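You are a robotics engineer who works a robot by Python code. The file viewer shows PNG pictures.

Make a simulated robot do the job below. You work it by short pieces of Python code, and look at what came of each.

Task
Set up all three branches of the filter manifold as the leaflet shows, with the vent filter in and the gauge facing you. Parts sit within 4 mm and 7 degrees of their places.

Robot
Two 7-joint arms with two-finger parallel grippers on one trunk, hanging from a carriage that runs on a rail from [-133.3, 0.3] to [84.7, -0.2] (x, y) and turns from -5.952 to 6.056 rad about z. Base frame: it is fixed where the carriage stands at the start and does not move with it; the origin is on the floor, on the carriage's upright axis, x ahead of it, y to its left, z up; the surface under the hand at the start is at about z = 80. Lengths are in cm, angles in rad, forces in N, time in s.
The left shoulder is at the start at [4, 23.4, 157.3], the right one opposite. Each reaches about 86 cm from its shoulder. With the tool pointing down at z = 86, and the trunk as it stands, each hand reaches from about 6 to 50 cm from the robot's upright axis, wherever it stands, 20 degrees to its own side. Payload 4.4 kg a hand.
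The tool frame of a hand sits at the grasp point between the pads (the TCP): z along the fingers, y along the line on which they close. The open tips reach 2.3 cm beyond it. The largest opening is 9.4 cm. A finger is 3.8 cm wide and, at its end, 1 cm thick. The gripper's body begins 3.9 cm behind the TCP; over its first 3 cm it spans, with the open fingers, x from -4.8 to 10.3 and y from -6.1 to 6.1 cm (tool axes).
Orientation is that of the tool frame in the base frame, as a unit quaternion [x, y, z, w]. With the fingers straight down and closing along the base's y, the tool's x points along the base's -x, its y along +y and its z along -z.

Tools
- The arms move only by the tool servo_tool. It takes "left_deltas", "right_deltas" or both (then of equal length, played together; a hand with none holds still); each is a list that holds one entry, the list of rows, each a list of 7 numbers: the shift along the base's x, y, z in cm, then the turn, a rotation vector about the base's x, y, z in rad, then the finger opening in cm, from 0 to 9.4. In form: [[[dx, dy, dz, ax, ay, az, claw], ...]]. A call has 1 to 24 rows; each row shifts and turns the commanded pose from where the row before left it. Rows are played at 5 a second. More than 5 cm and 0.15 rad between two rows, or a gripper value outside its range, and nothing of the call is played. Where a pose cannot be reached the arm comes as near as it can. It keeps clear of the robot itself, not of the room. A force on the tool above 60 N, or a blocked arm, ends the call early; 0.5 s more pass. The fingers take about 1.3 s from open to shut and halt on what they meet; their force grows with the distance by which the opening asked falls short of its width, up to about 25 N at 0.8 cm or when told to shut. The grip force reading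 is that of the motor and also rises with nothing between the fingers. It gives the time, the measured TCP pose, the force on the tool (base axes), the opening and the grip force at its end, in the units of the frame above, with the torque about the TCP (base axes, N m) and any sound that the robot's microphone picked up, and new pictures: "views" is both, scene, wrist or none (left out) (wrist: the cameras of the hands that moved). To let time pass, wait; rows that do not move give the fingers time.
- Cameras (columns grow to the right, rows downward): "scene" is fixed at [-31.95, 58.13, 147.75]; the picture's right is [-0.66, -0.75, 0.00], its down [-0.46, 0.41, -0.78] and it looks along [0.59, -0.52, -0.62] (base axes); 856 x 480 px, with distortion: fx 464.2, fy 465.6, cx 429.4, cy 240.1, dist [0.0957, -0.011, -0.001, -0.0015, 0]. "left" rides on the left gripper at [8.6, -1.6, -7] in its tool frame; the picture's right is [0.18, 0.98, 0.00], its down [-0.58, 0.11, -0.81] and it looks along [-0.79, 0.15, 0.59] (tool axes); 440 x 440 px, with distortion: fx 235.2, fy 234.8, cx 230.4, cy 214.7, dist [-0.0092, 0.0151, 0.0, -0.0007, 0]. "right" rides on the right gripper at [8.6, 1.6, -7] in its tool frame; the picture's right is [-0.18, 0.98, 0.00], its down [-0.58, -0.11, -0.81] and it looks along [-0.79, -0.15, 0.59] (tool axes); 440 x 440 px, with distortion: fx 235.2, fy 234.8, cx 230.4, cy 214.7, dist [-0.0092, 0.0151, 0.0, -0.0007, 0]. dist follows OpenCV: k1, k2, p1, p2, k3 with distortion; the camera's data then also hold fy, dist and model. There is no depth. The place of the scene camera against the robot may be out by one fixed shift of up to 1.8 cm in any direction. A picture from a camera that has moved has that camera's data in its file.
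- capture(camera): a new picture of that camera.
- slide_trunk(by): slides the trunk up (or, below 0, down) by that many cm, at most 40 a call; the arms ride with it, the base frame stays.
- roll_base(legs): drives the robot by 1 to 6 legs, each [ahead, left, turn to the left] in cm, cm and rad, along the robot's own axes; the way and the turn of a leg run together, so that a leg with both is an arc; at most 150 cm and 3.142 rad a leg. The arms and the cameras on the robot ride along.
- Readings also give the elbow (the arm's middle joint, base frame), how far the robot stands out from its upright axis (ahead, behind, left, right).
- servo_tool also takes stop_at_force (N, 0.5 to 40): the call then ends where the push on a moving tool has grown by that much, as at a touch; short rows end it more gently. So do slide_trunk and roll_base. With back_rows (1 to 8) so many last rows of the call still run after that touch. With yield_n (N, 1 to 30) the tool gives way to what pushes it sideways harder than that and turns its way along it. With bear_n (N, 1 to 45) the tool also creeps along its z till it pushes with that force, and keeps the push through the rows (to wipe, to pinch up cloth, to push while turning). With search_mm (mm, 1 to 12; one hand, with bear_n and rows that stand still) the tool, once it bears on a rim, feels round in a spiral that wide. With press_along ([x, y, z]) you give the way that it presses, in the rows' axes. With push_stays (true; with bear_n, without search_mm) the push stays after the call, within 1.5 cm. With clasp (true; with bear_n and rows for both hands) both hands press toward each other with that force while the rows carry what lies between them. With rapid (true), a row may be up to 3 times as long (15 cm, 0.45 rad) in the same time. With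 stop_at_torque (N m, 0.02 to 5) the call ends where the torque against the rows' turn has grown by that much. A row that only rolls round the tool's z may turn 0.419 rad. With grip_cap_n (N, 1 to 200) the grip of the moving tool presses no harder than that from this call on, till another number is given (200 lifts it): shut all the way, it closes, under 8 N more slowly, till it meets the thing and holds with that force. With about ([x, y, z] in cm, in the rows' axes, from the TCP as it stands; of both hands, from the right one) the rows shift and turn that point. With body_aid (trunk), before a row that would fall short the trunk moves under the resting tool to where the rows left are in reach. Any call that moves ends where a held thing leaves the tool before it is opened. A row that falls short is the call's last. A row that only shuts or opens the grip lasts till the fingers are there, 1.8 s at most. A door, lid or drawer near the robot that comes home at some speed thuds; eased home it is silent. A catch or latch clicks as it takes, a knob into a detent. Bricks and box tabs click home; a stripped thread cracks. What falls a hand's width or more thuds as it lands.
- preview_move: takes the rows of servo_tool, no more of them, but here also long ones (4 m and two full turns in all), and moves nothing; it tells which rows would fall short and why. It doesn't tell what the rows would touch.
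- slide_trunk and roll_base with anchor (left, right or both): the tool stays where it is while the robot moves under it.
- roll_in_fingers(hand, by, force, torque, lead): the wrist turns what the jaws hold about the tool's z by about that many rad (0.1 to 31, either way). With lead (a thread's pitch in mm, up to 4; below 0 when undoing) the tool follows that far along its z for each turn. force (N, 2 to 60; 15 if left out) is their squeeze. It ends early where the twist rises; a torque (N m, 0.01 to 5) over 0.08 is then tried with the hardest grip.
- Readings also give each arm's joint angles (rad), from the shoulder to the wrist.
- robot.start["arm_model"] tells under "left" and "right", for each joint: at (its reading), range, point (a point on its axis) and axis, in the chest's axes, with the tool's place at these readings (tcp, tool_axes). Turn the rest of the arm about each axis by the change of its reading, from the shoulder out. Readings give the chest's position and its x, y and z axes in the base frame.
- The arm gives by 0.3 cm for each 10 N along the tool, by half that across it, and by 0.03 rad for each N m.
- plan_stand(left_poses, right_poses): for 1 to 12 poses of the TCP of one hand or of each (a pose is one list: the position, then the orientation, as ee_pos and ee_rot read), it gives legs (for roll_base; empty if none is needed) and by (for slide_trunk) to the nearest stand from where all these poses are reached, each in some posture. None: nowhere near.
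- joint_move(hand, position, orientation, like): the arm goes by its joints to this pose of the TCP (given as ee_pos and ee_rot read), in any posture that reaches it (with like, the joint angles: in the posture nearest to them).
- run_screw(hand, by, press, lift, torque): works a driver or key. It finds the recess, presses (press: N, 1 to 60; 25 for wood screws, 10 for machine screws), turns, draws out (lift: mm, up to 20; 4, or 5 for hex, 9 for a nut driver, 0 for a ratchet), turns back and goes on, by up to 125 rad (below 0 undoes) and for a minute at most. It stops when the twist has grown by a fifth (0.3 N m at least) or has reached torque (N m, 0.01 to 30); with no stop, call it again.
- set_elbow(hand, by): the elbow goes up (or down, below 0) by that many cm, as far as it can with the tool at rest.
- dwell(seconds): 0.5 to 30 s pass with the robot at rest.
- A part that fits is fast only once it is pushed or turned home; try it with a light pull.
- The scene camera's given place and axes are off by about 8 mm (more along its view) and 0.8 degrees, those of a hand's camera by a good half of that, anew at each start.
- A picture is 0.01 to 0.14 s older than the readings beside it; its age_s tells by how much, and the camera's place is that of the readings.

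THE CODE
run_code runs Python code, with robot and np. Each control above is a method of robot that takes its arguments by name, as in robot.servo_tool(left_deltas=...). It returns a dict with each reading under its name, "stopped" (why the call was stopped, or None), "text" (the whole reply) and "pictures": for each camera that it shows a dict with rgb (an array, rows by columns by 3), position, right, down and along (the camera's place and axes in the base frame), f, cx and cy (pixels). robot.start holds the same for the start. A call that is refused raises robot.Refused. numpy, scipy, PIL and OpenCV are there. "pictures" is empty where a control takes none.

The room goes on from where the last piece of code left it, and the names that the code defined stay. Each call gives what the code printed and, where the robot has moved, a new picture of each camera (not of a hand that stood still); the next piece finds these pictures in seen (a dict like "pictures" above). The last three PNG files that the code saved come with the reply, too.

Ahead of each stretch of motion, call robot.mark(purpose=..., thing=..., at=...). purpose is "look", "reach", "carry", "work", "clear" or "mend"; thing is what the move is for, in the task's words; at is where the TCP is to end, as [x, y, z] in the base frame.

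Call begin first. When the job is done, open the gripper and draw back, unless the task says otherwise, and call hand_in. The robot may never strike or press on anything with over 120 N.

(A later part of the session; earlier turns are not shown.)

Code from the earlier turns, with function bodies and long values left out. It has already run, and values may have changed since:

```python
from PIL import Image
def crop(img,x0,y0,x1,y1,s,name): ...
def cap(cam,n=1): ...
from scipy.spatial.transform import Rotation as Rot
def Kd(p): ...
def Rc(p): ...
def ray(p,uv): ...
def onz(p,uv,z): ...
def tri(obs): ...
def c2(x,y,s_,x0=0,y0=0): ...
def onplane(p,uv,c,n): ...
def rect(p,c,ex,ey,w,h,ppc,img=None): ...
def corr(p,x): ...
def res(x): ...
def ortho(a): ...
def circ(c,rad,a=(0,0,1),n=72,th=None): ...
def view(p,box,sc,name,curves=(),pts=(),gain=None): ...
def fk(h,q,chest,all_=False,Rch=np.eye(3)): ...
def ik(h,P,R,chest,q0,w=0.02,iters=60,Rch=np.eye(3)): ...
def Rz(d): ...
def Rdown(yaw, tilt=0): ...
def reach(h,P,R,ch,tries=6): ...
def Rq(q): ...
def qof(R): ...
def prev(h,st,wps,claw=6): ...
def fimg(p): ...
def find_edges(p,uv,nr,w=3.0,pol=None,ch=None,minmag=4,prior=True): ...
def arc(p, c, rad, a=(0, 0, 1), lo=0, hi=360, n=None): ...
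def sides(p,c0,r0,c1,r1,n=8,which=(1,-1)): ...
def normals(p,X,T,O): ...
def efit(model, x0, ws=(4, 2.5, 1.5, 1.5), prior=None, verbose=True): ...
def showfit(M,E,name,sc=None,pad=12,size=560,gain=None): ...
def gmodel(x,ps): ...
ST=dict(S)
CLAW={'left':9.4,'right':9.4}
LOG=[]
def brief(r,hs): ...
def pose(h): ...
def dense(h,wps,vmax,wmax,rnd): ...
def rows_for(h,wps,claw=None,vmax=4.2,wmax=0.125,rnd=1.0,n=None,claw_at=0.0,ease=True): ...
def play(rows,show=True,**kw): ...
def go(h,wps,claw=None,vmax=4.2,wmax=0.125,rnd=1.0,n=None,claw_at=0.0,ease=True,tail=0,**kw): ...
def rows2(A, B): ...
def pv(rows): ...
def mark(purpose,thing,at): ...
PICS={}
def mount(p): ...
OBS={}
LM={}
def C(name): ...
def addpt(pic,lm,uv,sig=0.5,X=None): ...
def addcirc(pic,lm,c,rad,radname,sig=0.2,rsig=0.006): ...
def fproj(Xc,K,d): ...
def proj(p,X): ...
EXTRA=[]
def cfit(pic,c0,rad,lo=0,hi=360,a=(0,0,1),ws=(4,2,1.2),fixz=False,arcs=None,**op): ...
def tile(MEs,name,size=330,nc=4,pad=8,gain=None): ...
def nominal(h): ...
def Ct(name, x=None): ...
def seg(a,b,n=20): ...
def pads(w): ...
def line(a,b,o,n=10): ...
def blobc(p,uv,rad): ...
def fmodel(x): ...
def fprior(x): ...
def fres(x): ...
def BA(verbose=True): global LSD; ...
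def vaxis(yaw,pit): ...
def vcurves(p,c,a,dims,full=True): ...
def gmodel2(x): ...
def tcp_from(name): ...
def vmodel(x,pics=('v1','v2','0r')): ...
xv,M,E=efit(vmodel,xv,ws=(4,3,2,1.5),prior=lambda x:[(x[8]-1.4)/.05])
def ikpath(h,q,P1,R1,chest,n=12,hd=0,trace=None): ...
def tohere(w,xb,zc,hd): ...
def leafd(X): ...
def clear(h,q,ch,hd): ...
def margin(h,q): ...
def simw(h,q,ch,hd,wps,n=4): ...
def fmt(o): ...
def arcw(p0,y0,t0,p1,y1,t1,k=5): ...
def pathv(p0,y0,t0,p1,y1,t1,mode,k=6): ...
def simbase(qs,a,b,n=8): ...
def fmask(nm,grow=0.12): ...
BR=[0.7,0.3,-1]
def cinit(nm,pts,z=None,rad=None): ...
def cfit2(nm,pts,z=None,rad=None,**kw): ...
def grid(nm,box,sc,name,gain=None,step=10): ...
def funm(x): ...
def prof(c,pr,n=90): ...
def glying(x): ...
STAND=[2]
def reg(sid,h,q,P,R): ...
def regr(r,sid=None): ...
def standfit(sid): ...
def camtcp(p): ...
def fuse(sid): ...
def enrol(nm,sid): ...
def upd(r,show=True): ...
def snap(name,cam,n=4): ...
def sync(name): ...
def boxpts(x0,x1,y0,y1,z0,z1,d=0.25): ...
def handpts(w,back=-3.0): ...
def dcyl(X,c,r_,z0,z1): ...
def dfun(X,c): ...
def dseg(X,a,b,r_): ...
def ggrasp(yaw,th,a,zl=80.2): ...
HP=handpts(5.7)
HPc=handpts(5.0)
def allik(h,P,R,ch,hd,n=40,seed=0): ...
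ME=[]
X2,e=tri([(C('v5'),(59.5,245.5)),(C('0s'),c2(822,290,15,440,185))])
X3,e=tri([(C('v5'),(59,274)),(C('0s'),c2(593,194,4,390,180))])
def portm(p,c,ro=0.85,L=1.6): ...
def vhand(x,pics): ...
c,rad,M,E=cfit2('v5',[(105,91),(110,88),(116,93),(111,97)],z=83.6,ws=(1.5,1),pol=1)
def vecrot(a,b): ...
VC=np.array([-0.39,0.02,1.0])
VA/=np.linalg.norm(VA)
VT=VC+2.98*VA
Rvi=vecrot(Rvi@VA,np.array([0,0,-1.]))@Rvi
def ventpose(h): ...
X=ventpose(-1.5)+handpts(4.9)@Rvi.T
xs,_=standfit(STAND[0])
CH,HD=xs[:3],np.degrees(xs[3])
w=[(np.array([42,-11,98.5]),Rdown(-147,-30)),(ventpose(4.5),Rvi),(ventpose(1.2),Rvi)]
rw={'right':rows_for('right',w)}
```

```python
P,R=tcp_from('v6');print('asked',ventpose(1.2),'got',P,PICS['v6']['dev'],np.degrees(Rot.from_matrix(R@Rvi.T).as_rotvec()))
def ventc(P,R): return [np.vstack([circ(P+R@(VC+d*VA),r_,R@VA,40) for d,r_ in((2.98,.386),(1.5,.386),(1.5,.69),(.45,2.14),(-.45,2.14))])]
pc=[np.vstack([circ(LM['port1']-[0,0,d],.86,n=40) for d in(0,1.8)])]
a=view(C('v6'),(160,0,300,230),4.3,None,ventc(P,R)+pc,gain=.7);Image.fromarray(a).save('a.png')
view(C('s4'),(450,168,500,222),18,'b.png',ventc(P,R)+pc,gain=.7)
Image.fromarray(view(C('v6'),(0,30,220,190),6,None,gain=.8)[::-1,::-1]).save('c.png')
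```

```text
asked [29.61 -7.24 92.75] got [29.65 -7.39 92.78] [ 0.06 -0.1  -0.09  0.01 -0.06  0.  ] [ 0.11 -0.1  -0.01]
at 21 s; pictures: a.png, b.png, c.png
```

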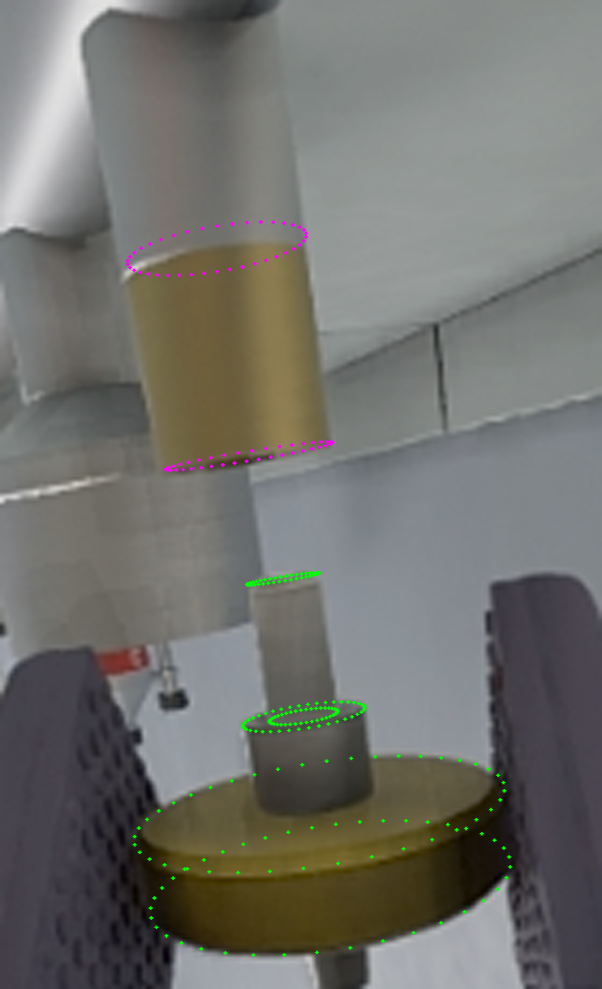

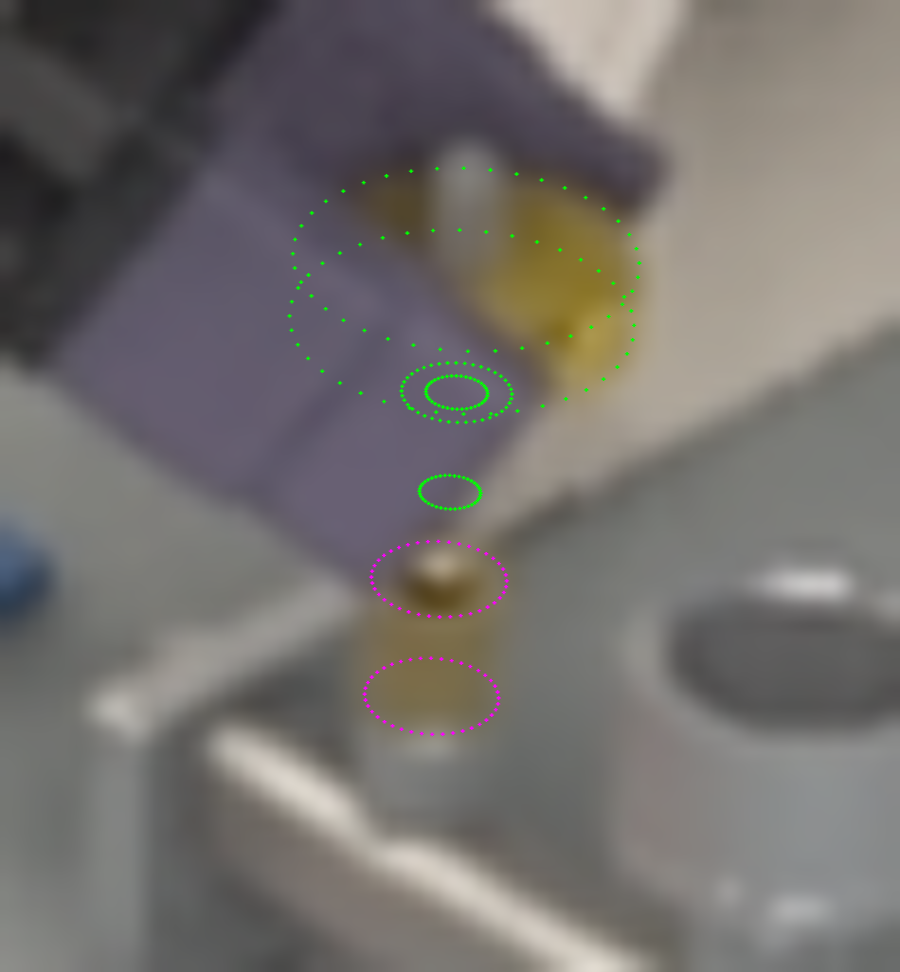

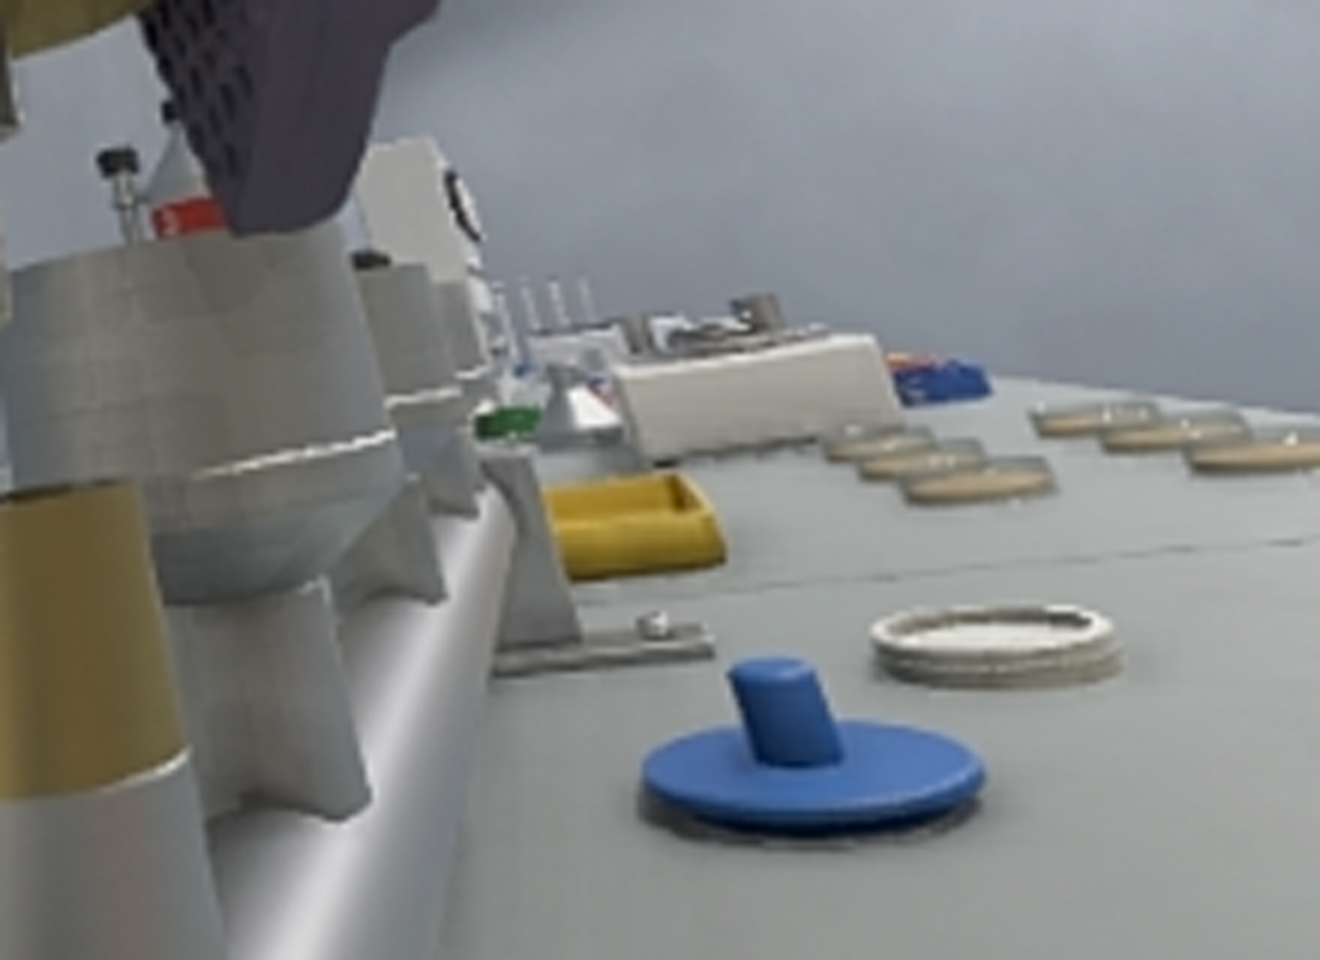

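```python
p=C('v6');up=np.array([0,0,1.]);ME=[]
def pm6(x):
    c=x[:3];return [(p,sides(p,c-up*.15,.87,c-up*1.5,.87,12),dict(ch=BR,pol=-1)),(p,(lambda a:(a[0],a[1],a[2]*0+up))(arc(p,c,.83,up,140,220)),dict())]
x,M,E=efit(pm6,LM['port1'],ws=(2,1.5,1));ME.append((M,E));addcirc('v6','port1',x,.87,'port',.25,.012)
for nm in ('v5',):
    p5=C(nm);x5,M,E=efit(lambda x:portm(p5,np.r_[x[:2],LM['port1'][2]],x[2]),[28.7,-7.75,.85],ws=(2,1.5,1));addcirc(nm,'port1',np.r_[x5[:2],LM['port1'][2]],x5[2],'port',.35,.02)
BA();print(LM['port1'],LSD['port1'])
def vhand2(x,nm):
    c=x[:3];a=np.array([np.cos(x[3])*np.cos(x[4]),np.sin(x[4]),np.sin(x[3])*np.cos(x[4])]);p=Ct(nm);p.pop('mask',None);d=xv[5:13].copy()
    o=vcurves(p,c,a,d,False)[1:]+[(p,sides(p,c+a*1.7,.386,c+a*2.8,.386,10),dict()),(p,sides(p,c+a*.95,.685,c+a*1.4,.685,5),dict())]
    cc=c+a*2.98;v=np.cross(a,p['position']-cc);v/=np.linalg.norm(v);o.append((p,line(cc-v*.15,cc+v*.15,a,3),dict()))
    return o
xh,M,E=efit(lambda x:vhand2(x,'v6')+vhand2(x,'v4'),[-.39,.02,1.0,np.radians(31),0.008],ws=(2,1.5,1));print(np.degrees(xh[3:5]));ME.append((M[:6],E[:6]))
tile(ME,'a.png',size=600,gain=.7)
VC=xh[:3];VA=np.array([np.cos(xh[3])*np.cos(xh[4]),np.sin(xh[4]),np.sin(xh[3])*np.cos(xh[4])]);VT=VC+2.98*VA
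P,R=tcp_from('v6');print('tip - port',P+R@VT-LM['port1'],'axis',np.round(R@VA,3).tolist())
s_=C('s4');tp=P+R@(VC-1.85*VA);print('upper stem in scene: predicted',proj(s_,tp),'seen',c2(468,157,18,450,168))
view(s_,(468,170,486,188),40,'b.png',[np.vstack([circ(P+R@(VC-d*VA),.35,R@VA,30) for d in(1.9,1.2,.5)])],gain=.7);
```

```text
fit [28.637, -7.719, 88.433] | n,med px [(24, 0.08), (13, 0.14)]
fit [28.674, -7.757, 0.867] | n,med px [(26, 0.11), (14, 0.06)]
chi2/n 0.18
scene [-0.33 -0.16 -0.18 -0.41 -0.43  0.24] +- [0.47 0.37 0.36 0.18 0.22 0.14]
right [-0.18 -0.12  0.15 -0.13  0.28  0.02] +- [0.02 0.06 0.06 0.1  0.07 0.05]
left [ 0.39 -0.29  0.5   0.16  0.   -0.55] +- [0.02 0.06 0.07 0.11 0.07 0.05]
{'frit': 1.91, 'stop': 1.973, 'post': 1.096, 'post2': 0.996, 'gback': 2.279, 'funrim': 2.883, 'port': 0.869}
[28.67 -7.72 88.42] [0.11 0.05 0.06]
fit [-0.365, 0.02, 0.995, 0.537, 0.011] | n,med px [(16, 0.08), (6, 0.06), (6, 0.14), (20, 0.15), (10, 0.24), (3, 0.05), (23, 0.25), (6, 0.16), (6, 0.18), (20, 0.13), (9, 0.33), (3, 0.17)]
[30.79  0.61]
tip - port [ 0.09 -0.18  1.17] axis [0.006, 0.001, -1.0]
upper stem in scene: predicted [475.73 176.49] seen (475.52777777777777, 176.25)
at 21 s; pictures: a.png, b.png
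```

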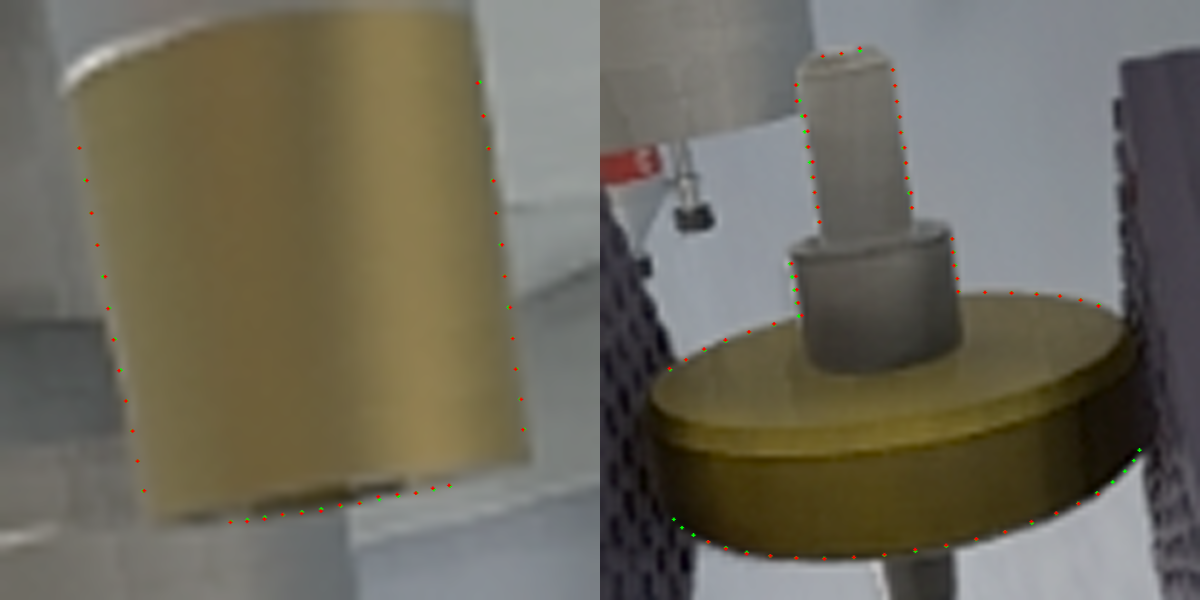

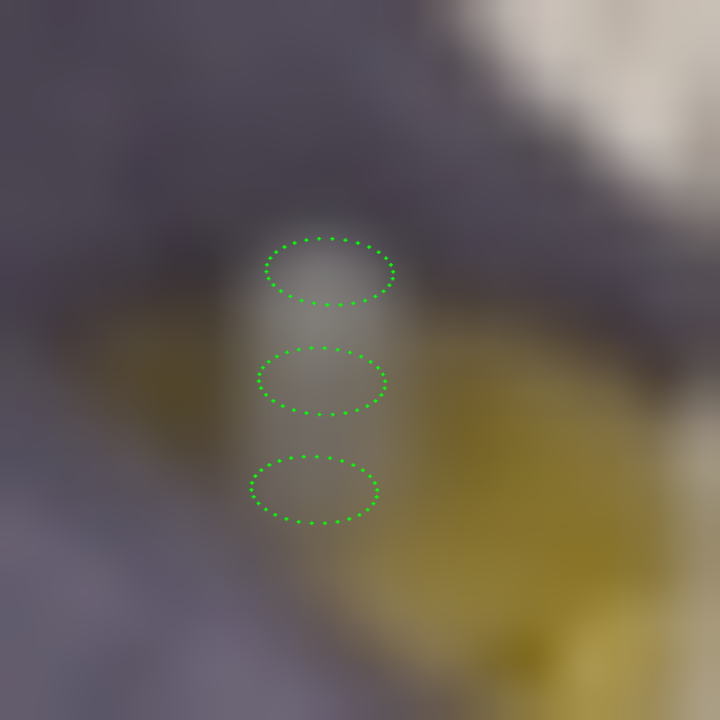

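```python
def dz_rows(h,dxy,steps,claw=None,rot=None):
    c=CLAW[h] if claw is None else claw;rw=[[0,0,-float(s_),0,0,0,c] for s_ in steps];rw[0][0],rw[0][1]=float(dxy[0]),float(dxy[1])
    if rot is not None: rw[0][3:6]=[float(v) for v in rot]
    return {h:rw}
mark('work','vent filter',[29.56,-7.21,90.1])
r_=play(dz_rows('right',(-0.09,0.18),[.45,.35,.2,.15,.15,.15,.2,.2,.2,.2,.15,.15,.12,.12,.1]),stop_at_force=8)
snap('v7','right');P,R=tcp_from('v7');print('tip - port',P+R@VT-LM['port1'])
view(C('v7'),(150,60,310,240),5,'a.png',ventc(P,R),gain=.7);
```

```text
t 23.4 stopped=stopped in row 8 (right hand): the force on the tool changed by as much as was asked; the commanded pose now lies on the row's line, as far along as the tool got
 right pos [29.67, -7.09, 91.54] F [0.9, -0.5, 0.6] T [-0.02, -0.03, 0.03] w 4.24 gf 24.9 q [-0.67, 0.03, -0.59, 1.4, -1.11, -1.69, 2.55] el [20.0, 5.0, 123.0]
 right joints allow a turn about the tool's z of: [0.524, -5.76]
 stopped in row 8 (right hand): the force on the tool changed by as much as was asked; the commanded pose now lies on the row's line, as far along as the tool got chest [47.89, -0.06, 154.18]
tip - port [ 0.12  0.15 -0.14]
at 23 s; pictures: scene, right, a.png
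```

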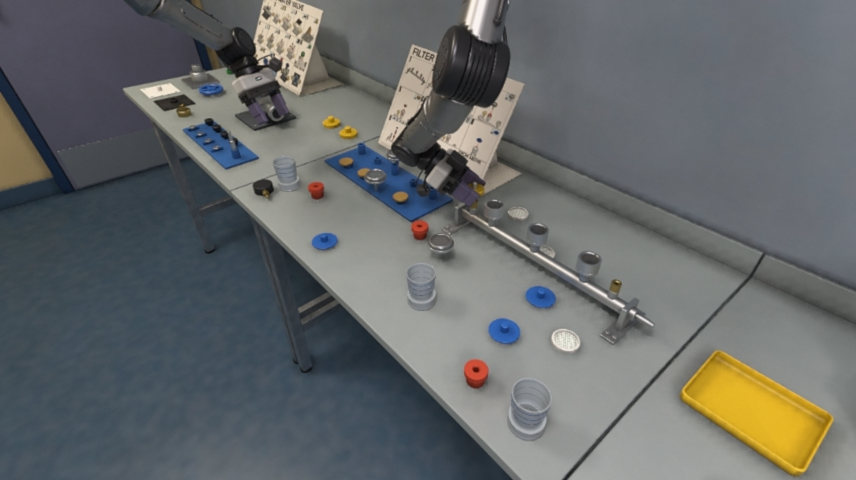

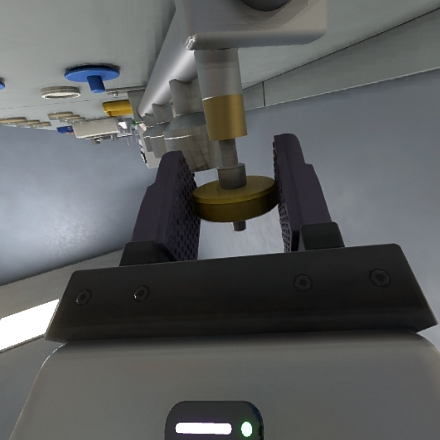

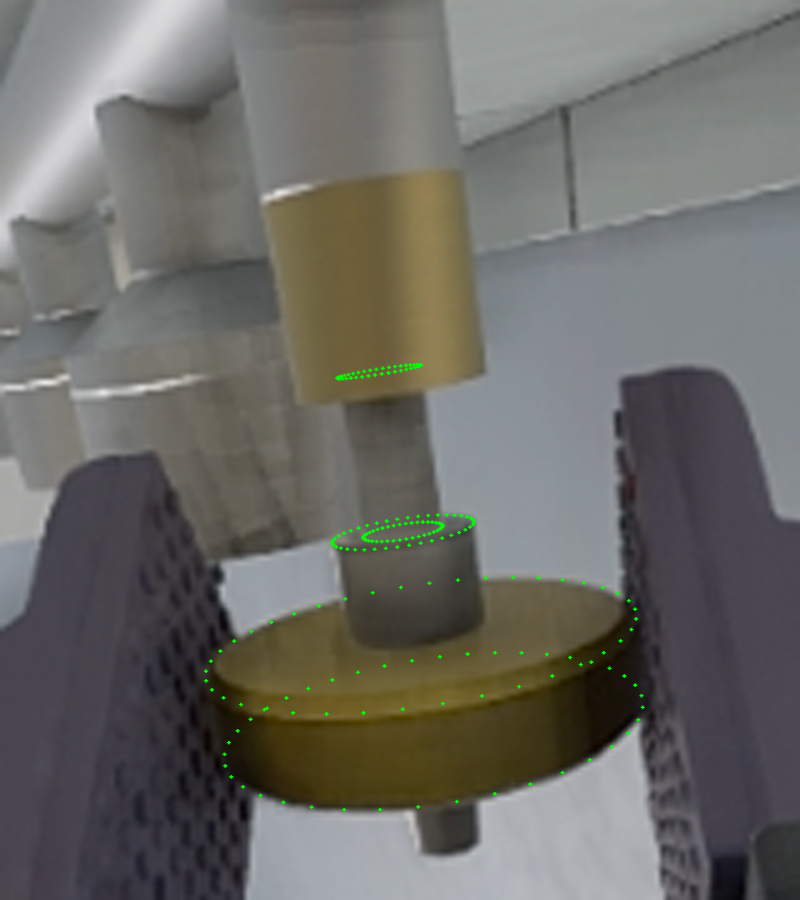

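```python
def portin(nm,ref,ro=0.869):
    p=C(nm)
    def m(x):
        c=x[:3];return [(p,sides(p,c-up*.15,ro,c-up*1.5,ro,14),dict(ch=BR,pol=-1)),(p,(lambda a:(a[0],a[1],a[2]*0+up))(arc(p,c,ro-.04,up,140,220)),dict()),(p,(lambda a:(a[0],a[1],a[2]*0+up))(arc(p,c-up*1.6,ro,up,-60,60)),dict(ch=BR,pol=1,wt=0.01))]
    return efit(m,ref,ws=(3,2,1.5,1))
for nm in ('v6','v7'):
    x,M,E=portin(nm,LM['port1']);P,R=tcp_from(nm);print(nm,'port in tool',R.T@(x-P),'tip-port',P+R@VT-x,'dev',PICS[nm]['dev'])
    print('  fk',fk('right',PICS[nm]['q'],CH,Rch=Rz(HD))[0])
xh2,M2,E2=efit(lambda x:vhand2(x,'v7'),xh,ws=(2,1.5,1));print(np.degrees(xh2[3:5]))
snap('s5','scene',10);s_=C('s5');P,R=tcp_from('v7')
view(s_,(464,178,486,208),32,'b.png',[np.vstack([circ(P+R@(VC-d*VA),.35,R@VA,30) for d in(1.9,1.2,.5)])]+[np.vstack([circ(LM['port1']-[0,0,d],.86,n=40) for d in(0,1.6)])],gain=.7);
print(LOG[-1]['text'])
```

```text
fit [28.674, -7.717, 88.419] | n,med px [(28, 0.09), (13, 0.14), (2, 1.25)]
v6 port in tool [ 3.2  -0.14  3.12] tip-port [ 0.09 -0.18  1.17] dev [ 0.06 -0.1  -0.09  0.01 -0.06  0.  ]
  fk [29.63 -7.37 92.8 ]
fit [28.722, -7.699, 88.565] | n,med px [(28, 0.07), (13, 0.19), (0, 0)]
v7 port in tool [1.89 0.13 2.47] tip-port [ 0.07  0.13 -0.29] dev [ 0.09 -0.04 -0.08  0.01 -0.04  0.08]
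  fk [29.65 -7.06 91.47]
fit [-0.475, 0.008, 1.092, 0.524, 0.013] | n,med px [(15, 0.1), (6, 0.12), (6, 0.09), (20, 0.18), (10, 0.12), (0, 0)]
[30.03  0.75]
t: 23.4
left_ee_pos: [85.4, 12.03, 97.11]
left_ee_rot: [-0.091, 0.961, -0.025, -0.258]
left_contact_force: [-0.2, 0.5, -0.2]
left_wrist_torque: [-0.01, -0.01, 0.01]
left_width: 5.69
left_gripper_force: 0.1
left_joint angles: [-0.878, 0.688, 0.07, 1.775, 1.225, -1.072, 1.066]
left_elbow: [83.18, 35.08, 133.57]
right_ee_pos: [29.67, -7.09, 91.54]
right_ee_rot: [0.845, 0.213, -0.477, 0.115]
right_contact_force: [0.9, -0.5, 0.6]
right_wrist_torque: [-0.02, -0.03, 0.03]
right_width: 4.24
right_gripper_force: 24.9
right_joint angles: [-0.668, 0.031, -0.59, 1.405, -1.11, -1.686, 2.55]
right_elbow: [19.6, 5.33, 123.0]
right joints allow a turn about the tool's z of: [0.524, -5.76]
trunk travel left (down, up): [-68.0, 9.0]
robot x, y, heading: [48.06, -0.32, -1.116]
stands out: [26.8, 25.5, 54.8, 30.4]
chest position: [47.89, -0.06, 154.18]
chest axes: [[0.4386, -0.8987, 0.0002], [0.8987, 0.4386, 0.0001], [-0.0001, 0.0001, 1.0]]
stopped in row 8 (right hand): the force on the tool changed by as much as was asked; the commanded pose now lies on the row's line, as far along as the tool got
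at 23 s; pictures: b.png
```

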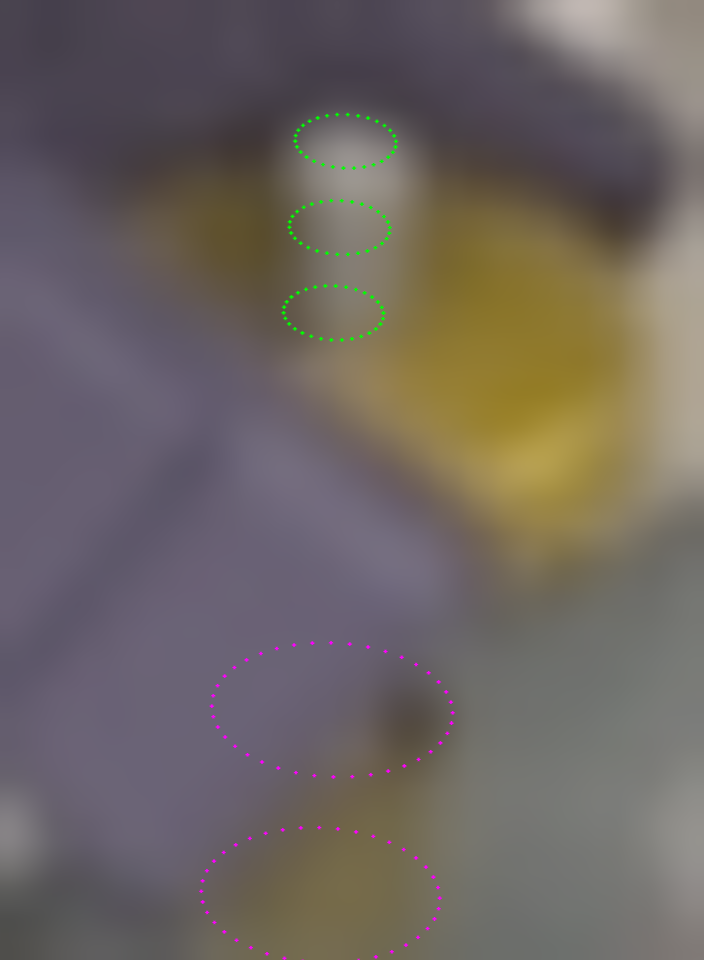

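```python
r_=play(dz_rows('right',(-0.08,-0.11),[-.03,.05,.1,.12,.15,.15,.15,.15,.15,.15,.15,.12,.1,.1]),stop_at_force=9)
snap('v8','right');x,M,E=portin('v8',LM['port1']);P,R=tcp_from('v8');print('tip - port',P+R@VT-x,P+R@VT-LM['port1'],'fk',fk('right',PICS['v8']['q'],CH,Rch=Rz(HD))[0])
view(C('v8'),(150,60,310,240),5,'a.png',ventc(P,R),gain=.7);
```

```text
t 25.0 stopped=stopped in row 5 (right hand): the force on the tool changed by as much as was asked; the commanded pose now lies on the row's line, as far along as the tool got
 right pos [29.51, -7.14, 91.49] F [1.3, -0.3, 1.4] T [0.02, -0.04, 0.06] w 4.24 gf 24.4 q [-0.67, 0.03, -0.59, 1.41, -1.11, -1.68, 2.55] el [19.0, 5.0, 123.0]
 right joints allow a turn about the tool's z of: [0.524, -5.76]
 stopped in row 5 (right hand): the force on the tool changed by as much as was asked; the commanded pose now lies on the row's line, as far along as the tool got chest [47.9, -0.06, 154.18]
fit [28.657, -7.701, 88.552] | n,med px [(28, 0.07), (13, 0.17), (0, 0)]
tip - port [-0.02  0.08 -0.29] [-0.03  0.1  -0.15] fk [29.54 -7.11 91.46]
at 25 s; pictures: scene, a.png
```

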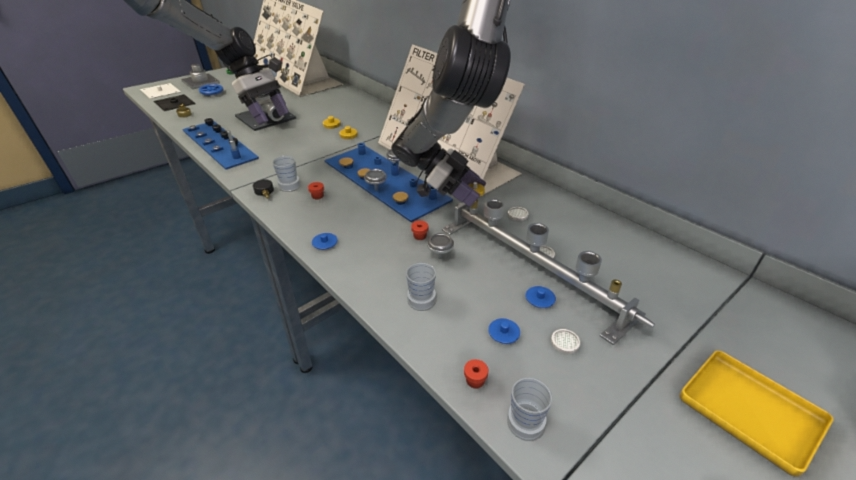

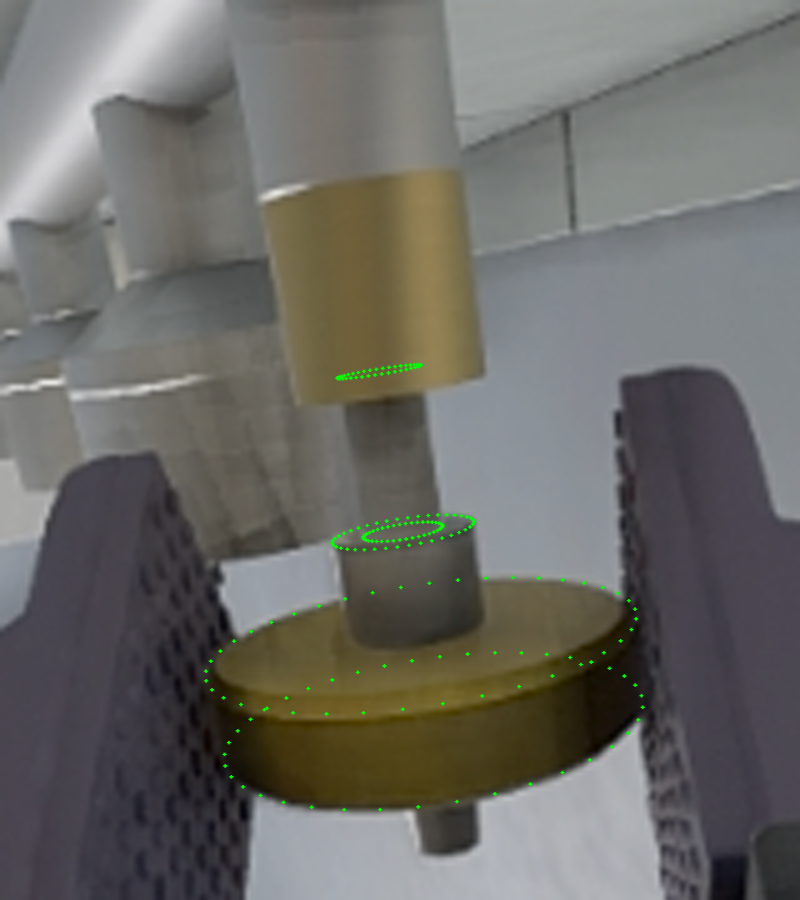

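```python
r_=play({'right':[[0,0,0,0,0,0,0.0]]*3},bear_n=16,search_mm=2,press_along=[0,0,-1])
snap('v9','right');x,M,E=portin('v9',LM['port1']);P,R=tcp_from('v9');print('tip - port',P+R@VT-x,P+R@VT-LM['port1'],'fk',fk('right',PICS['v9']['q'],CH,Rch=Rz(HD))[0])
view(C('v9'),(150,60,310,240),5,'a.png',ventc(P,R),gain=.7);
```

```text
t 29.4 stopped=stopped in row 3 (right hand): it sank and bears again, or is held from two sides; the commanded pose is now the measured one
 right pos [29.63, -7.04, 90.18] F [-1.5, -1.4, -0.1] T [-0.03, 0.01, 0.02] w 4.24 gf 25.3 q [-0.64, 0.01, -0.58, 1.32, -1.12, -1.67, 2.58] el [21.0, 5.0, 123.0]
 left_mean force: [0.12, -0.05, -0.05]
 right_mean force: [1.9, -0.31, 6.43]
 right joints allow a turn about the tool's z of: [0.349, -5.934]
 the right tool went since the first touch: [0.09, -0.05, -1.32]
 heard: snap
 stopped in row 3 (right hand): it sank and bears again, or is held from two sides; the commanded pose is now the measured one chest [47.87, -0.07, 154.16]
fit [28.688, -7.669, 88.363] | n,med px [(24, 0.15), (0, 0), (20, 0.08)]
tip - port [ 0.03  0.01 -1.4 ] [ 0.04  0.06 -1.46] fk [29.69 -7.13 90.14]
at 29 s; pictures: scene, right, a.png
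```

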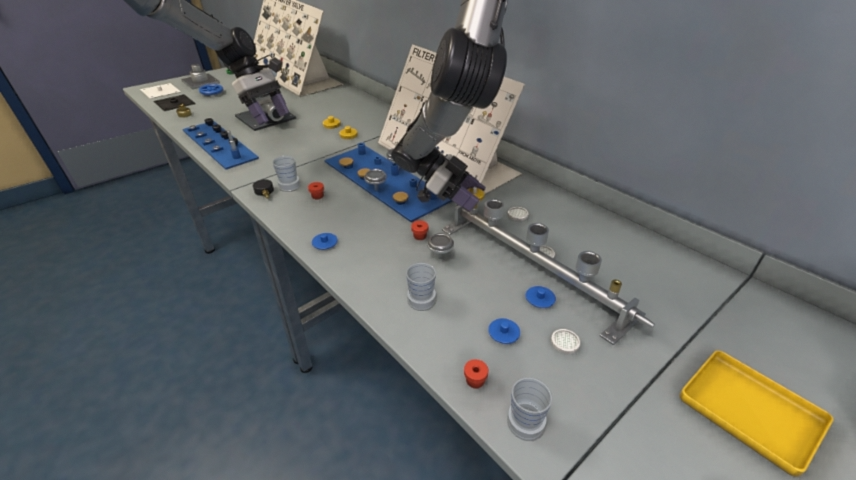

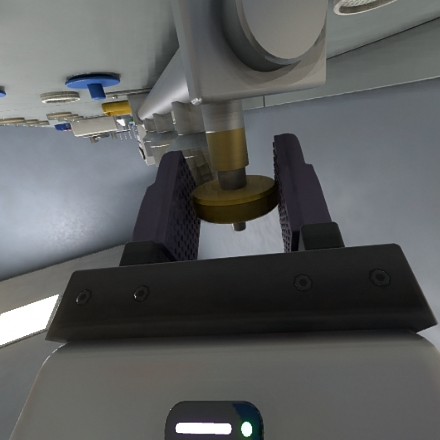

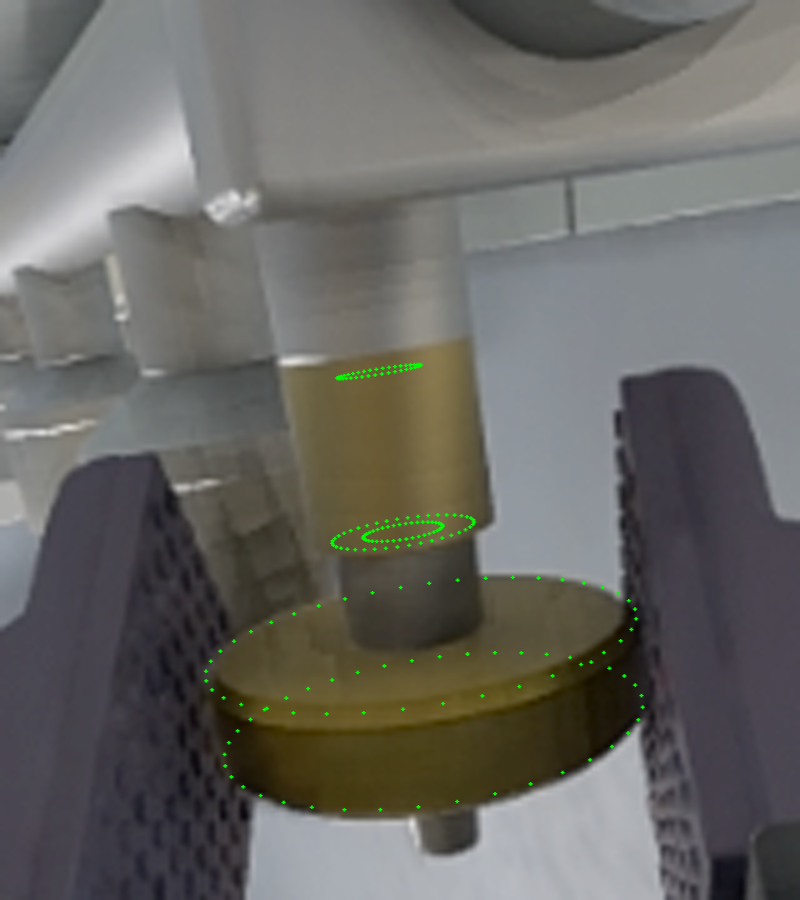

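```python
r_=play({'right':[[0,0,0.04,0,0,0,0.0]]*5},stop_at_force=3)
print('fk',fk('right',ST['right_joint angles'],CH,Rch=Rz(HD))[0])
p=C('v6')
def rv(x,y): return (220-(x+.5)/6-.5,190-(y+.5)/6-.5)
for n,uv in [('device L',rv(650,462)),('device R',rv(905,428)),('green',rv(510,440)),('blue',rv(950,400)),('dish',rv(980,505)),('tray',rv(725,565))]: print(n,onz(p,uv,80))
for n,uv in [('bottle top',rv(170,105)),('knob',rv(115,150)),('white top',rv(400,145)),('device top',rv(870,338)),('rack',rv(555,280))]:
    v=ray(p,uv);print(n,[np.round(p['position']+v*(x-p['position'][0])/v[0]).tolist() for x in(-50,-80,-110)])
view(C('v5'),(0,270,80,380),9,'a.png',gain=.8);
```

```text
t 30.4 stopped=stopped in row 3 (right hand): the force on the tool changed by as much as was asked; the commanded pose now lies on the row's line, as far along as the tool got
 right pos [29.63, -7.04, 90.18] F [-0.3, -0.3, -0.3] T [-0.02, 0.04, 0.0] w 4.24 gf 24.5 q [-0.64, 0.01, -0.58, 1.32, -1.12, -1.67, 2.58] el [21.0, 5.0, 123.0]
 right joints allow a turn about the tool's z of: [0.349, -5.934]
 stopped in row 3 (right hand): the force on the tool changed by as much as was asked; the commanded pose now lies on the row's line, as far along as the tool got chest [47.88, -0.06, 154.2]
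fk [29.64 -7.26 90.11]
device L [-71.74  -0.36  80.  ]
device R [-73.02  14.71  80.  ]
green [-113.12  -10.26   80.  ]
blue [-91.27  21.15  80.  ]
dish [-34.42   9.87  80.  ]
tray [-25.67  -0.39  80.  ]
bottle top [[-50.0, -22.0, 106.0], [-80.0, -28.0, 111.0], [-110.0, -34.0, 117.0]]
knob [[-50.0, -26.0, 104.0], [-80.0, -34.0, 109.0], [-110.0, -41.0, 113.0]]
white top [[-50.0, -9.0, 100.0], [-80.0, -11.0, 104.0], [-110.0, -13.0, 108.0]]
device top [[-50.0, 11.0, 86.0], [-80.0, 16.0, 85.0], [-110.0, 21.0, 84.0]]
rack [[-50.0, -3.0, 91.0], [-80.0, -3.0, 92.0], [-110.0, -2.0, 93.0]]
at 30 s; pictures: scene, a.png
```

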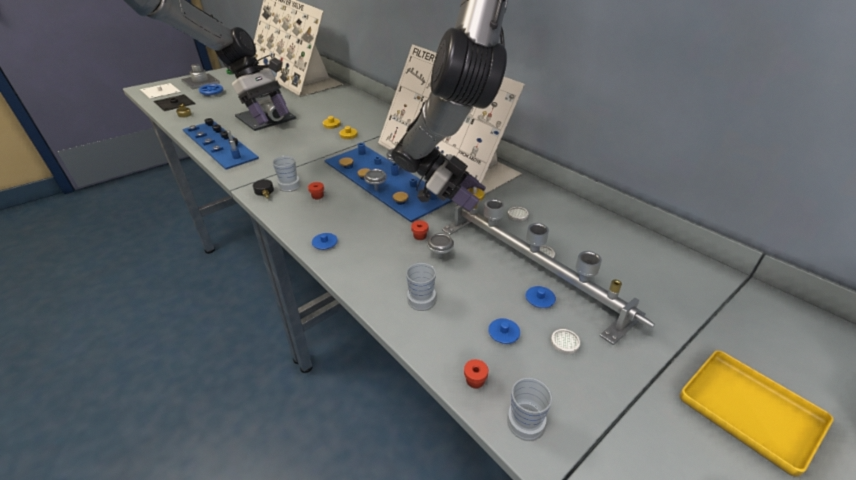

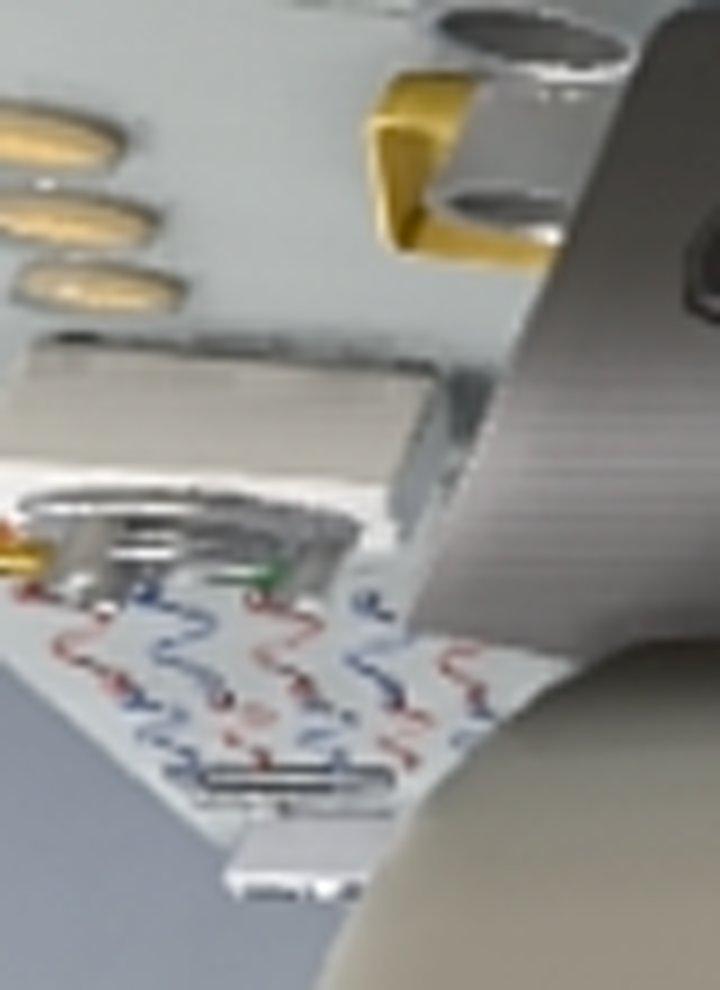

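```python
cg=LM['gback']-[0,0,1.08]
def gstem(x,pics=('g2','g3','g4')):
    sd=np.array([np.cos(x[0]),np.sin(x[0]),0]);c=cg+[0,0,x[3]];o=[]
    for nm in pics:
        p=C(nm);o.append((p,sides(p,c+sd*4.0,x[1],c+sd*4.9,x[1],8),dict(ch=BR,pol=-1)))
        cc=c+sd*x[2];v=np.cross(sd,p['position']-cc);v/=np.linalg.norm(v);o.append((p,line(cc-v*.1,cc+v*.1,sd,3),dict(ch=BR,pol=-1)))
    return o
xs_,M,E=efit(gstem,[np.radians(165),.39,5.35,0],ws=(3,2,1.5,1));print(np.degrees(xs_[0]));showfit(M,E,'a.png',size=420,pad=14,gain=.8)
sd=np.array([np.cos(xs_[0]),np.sin(xs_[0]),0])
def dfun(X,c): return np.minimum(dcyl(X,c,3.1,80,81.9),dcyl(X,c,2.5+0.42*np.clip((X[:,2]-82)/5.3,0,1),80,87.4))
for yaw in [28,31,34]:
  for th in [48,52]:
    o=[]
    for a in [0.2,0.35,0.5]:
        P,R=ggrasp(yaw,th,a);X=P+HP@R.T;Xc=P+HPc@R.T
        rel=Xc-cg;al=rel@sd;lat=np.linalg.norm(rel-al[:,None]*sd,axis=1)
        dh=np.where(al<3.7,lat-0.8,np.minimum(lat-0.4,np.hypot(al-3.7,np.maximum(lat-.8,0))));dh=dh[(al>2.0)&(al<5.4)]
        o.append('a %.2f funnel %.2f stem %.2f'%(a,dfun(X,LM['fun1']).min(),dh.min()))
    print(yaw,th,o)
pr=[(2.88,87.34),(3.1,79.95),(3.1,81.7),(2.5,81.8)]
view(C('g4'),(235,0,385,150),6,'b.png',prof(LM['fun1'],pr)+[circ(cg+[0,0,1],2.5),circ(cg-[0,0,1],2.5)],gain=.8);
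```

```text
fit [2.883, 0.366, 5.388, 0.045] | n,med px [(14, 0.1), (3, 0.31), (16, 0.11), (3, 0.96), (16, 0.06), (3, 0.17)]
165.212345658539
28 48 ['a 0.20 funnel -0.14 stem 0.50', 'a 0.35 funnel 0.00 stem 0.58', 'a 0.50 funnel 0.14 stem 0.67']
28 52 ['a 0.20 funnel 0.04 stem 0.59', 'a 0.35 funnel 0.18 stem 0.68', 'a 0.50 funnel 0.33 stem 0.77']
31 48 ['a 0.20 funnel 0.02 stem 0.38', 'a 0.35 funnel 0.17 stem 0.48', 'a 0.50 funnel 0.31 stem 0.56']
31 52 ['a 0.20 funnel 0.20 stem 0.48', 'a 0.35 funnel 0.35 stem 0.58', 'a 0.50 funnel 0.50 stem 0.67']
34 48 ['a 0.20 funnel 0.20 stem 0.27', 'a 0.35 funnel 0.35 stem 0.37', 'a 0.50 funnel 0.49 stem 0.46']
34 52 ['a 0.20 funnel 0.38 stem 0.38', 'a 0.35 funnel 0.53 stem 0.47', 'a 0.50 funnel 0.68 stem 0.57']
at 30 s; pictures: a.png, b.png
```

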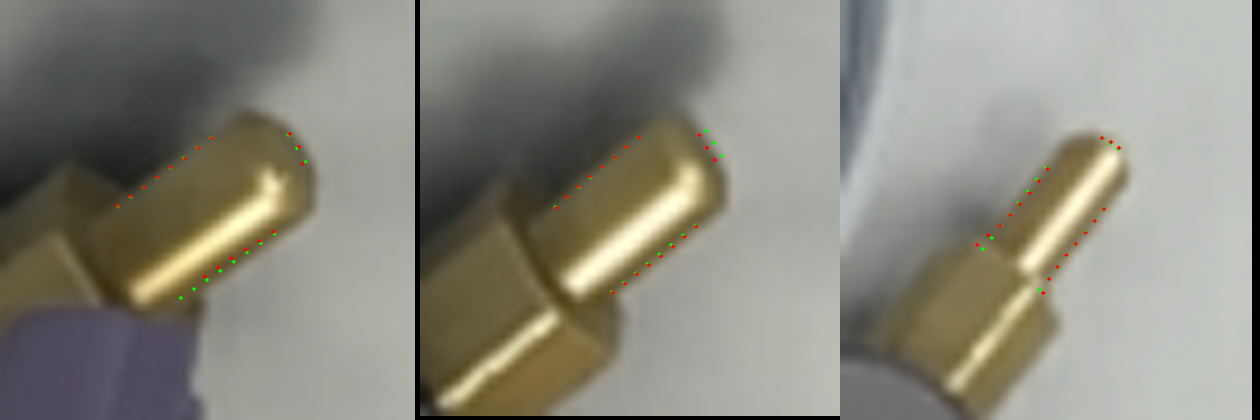

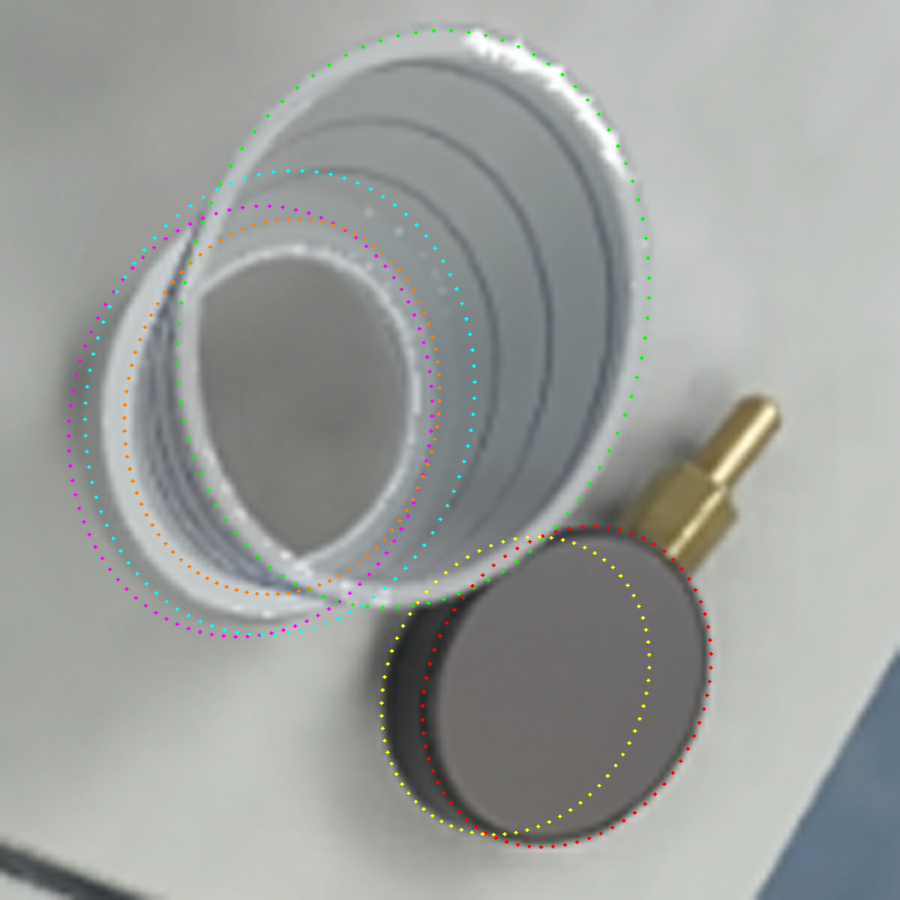

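```python
Pgg,Rgg=ggrasp(32,50,0.35,80.15);print(Pgg,dfun(Pgg+HP@Rgg.T,LM['fun1']).min())
def cur(h):
    xs,_=standfit(STAND[0]);Pf,Rf=fk(h,ST[h+'_joint angles'],xs[:3],Rch=Rz(np.degrees(xs[3])));P,R=pose(h)
    ST[h+'_ee_pos']=(0.7*Pf+0.3*P).tolist();ST[h+'_ee_rot']=Rot.from_matrix([Rf,R]).mean().as_quat().tolist();return pose(h)
def stand():
    global CH,HD
    xs,_=standfit(STAND[0]);CH,HD=xs[:3],np.degrees(xs[3]);return CH,HD
def simc(h,w,n=4): stand();o=simw(h,np.array(ST[h+'_joint angles']),CH,HD,w,n);print(h,fmt(o));return o
P,R=cur('right');cur('left')
wr=[(P-R[:,2]*3+[0,0,.5],R),(P-R[:,2]*4+[0,0,5],R),(np.array([34,-3,103.]),Rdown(-150,-20))]
wl=[(np.array([87,25,93.]),Rdown(27,45)),(Pgg-Rgg[:,2]*6.5,Rgg)]
simc('right',wr);simc('left',wl+[(Pgg,Rgg)])
mark('clear','vent filter',wr[-1][0])
play({'right':[[0,0,0,0,0,0,5.3]]})
mark('mend','gauge',Pgg)
rw=rows2(('right',wr,dict(vmax=3.5)),('left',wl,dict()))
if pv(rw):
    play(rw);snap('r1','right');snap('g5','left');snap('s6','scene')
```

```text
[78.53 22.13 83.08] 0.3192731337954
right q [-0.97  0.21 -0.68  2.12 -0.74 -1.47  2.29] err 0.0 wall 19.3 (19.3) leaf 10.9 marg 0.18 j1 el [ 10.  10. 131.]
left q [-0.59  0.41  0.06  0.78  1.74 -1.2   0.29] err 0.0 wall 39.9 (39.9) leaf 31.8 marg 0.23 j1 el [ 77.  28. 124.]
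t 31.9 stopped=None
 right pos [29.71, -7.14, 90.11] F [0.9, -0.1, -0.2] T [0.01, 0.03, 0.01] w 5.33 gf 0.1 q [-0.64, 0.01, -0.58, 1.32, -1.12, -1.67, 2.57] el [21.0, 5.0, 123.0]
 left_mean force: [-0.11, 0.18, -0.02]
 right_mean force: [-0.47, -0.15, -0.01]
 right joints allow a turn about the tool's z of: [0.349, -5.934] chest [47.88, -0.06, 154.19]
preview: every row is in reach
t 34.3 stopped=None
 right pos [34.07, -3.02, 103.07] F [-0.8, 0.1, -1.0] T [-0.03, 0.0, -0.01] w 5.33 gf 0.1 q [-0.99, 0.18, -0.66, 2.12, -0.76, -1.45, 2.26] el [11.0, 11.0, 131.0]
 left pos [82.91, 24.79, 87.39] F [0.0, -0.1, 0.6] T [0.0, 0.0, 0.01] w 5.69 gf 0.1 q [-0.69, 0.48, 0.14, 0.91, 1.76, -1.27, 0.35] el [78.0, 31.0, 127.0]
 left joints allow a turn about the tool's z of: [3.316, -2.618]
 right joints allow a turn about the tool's z of: [0.873, -6.283] chest [47.89, -0.06, 154.22]
at 34 s; pictures: scene, right, left
```

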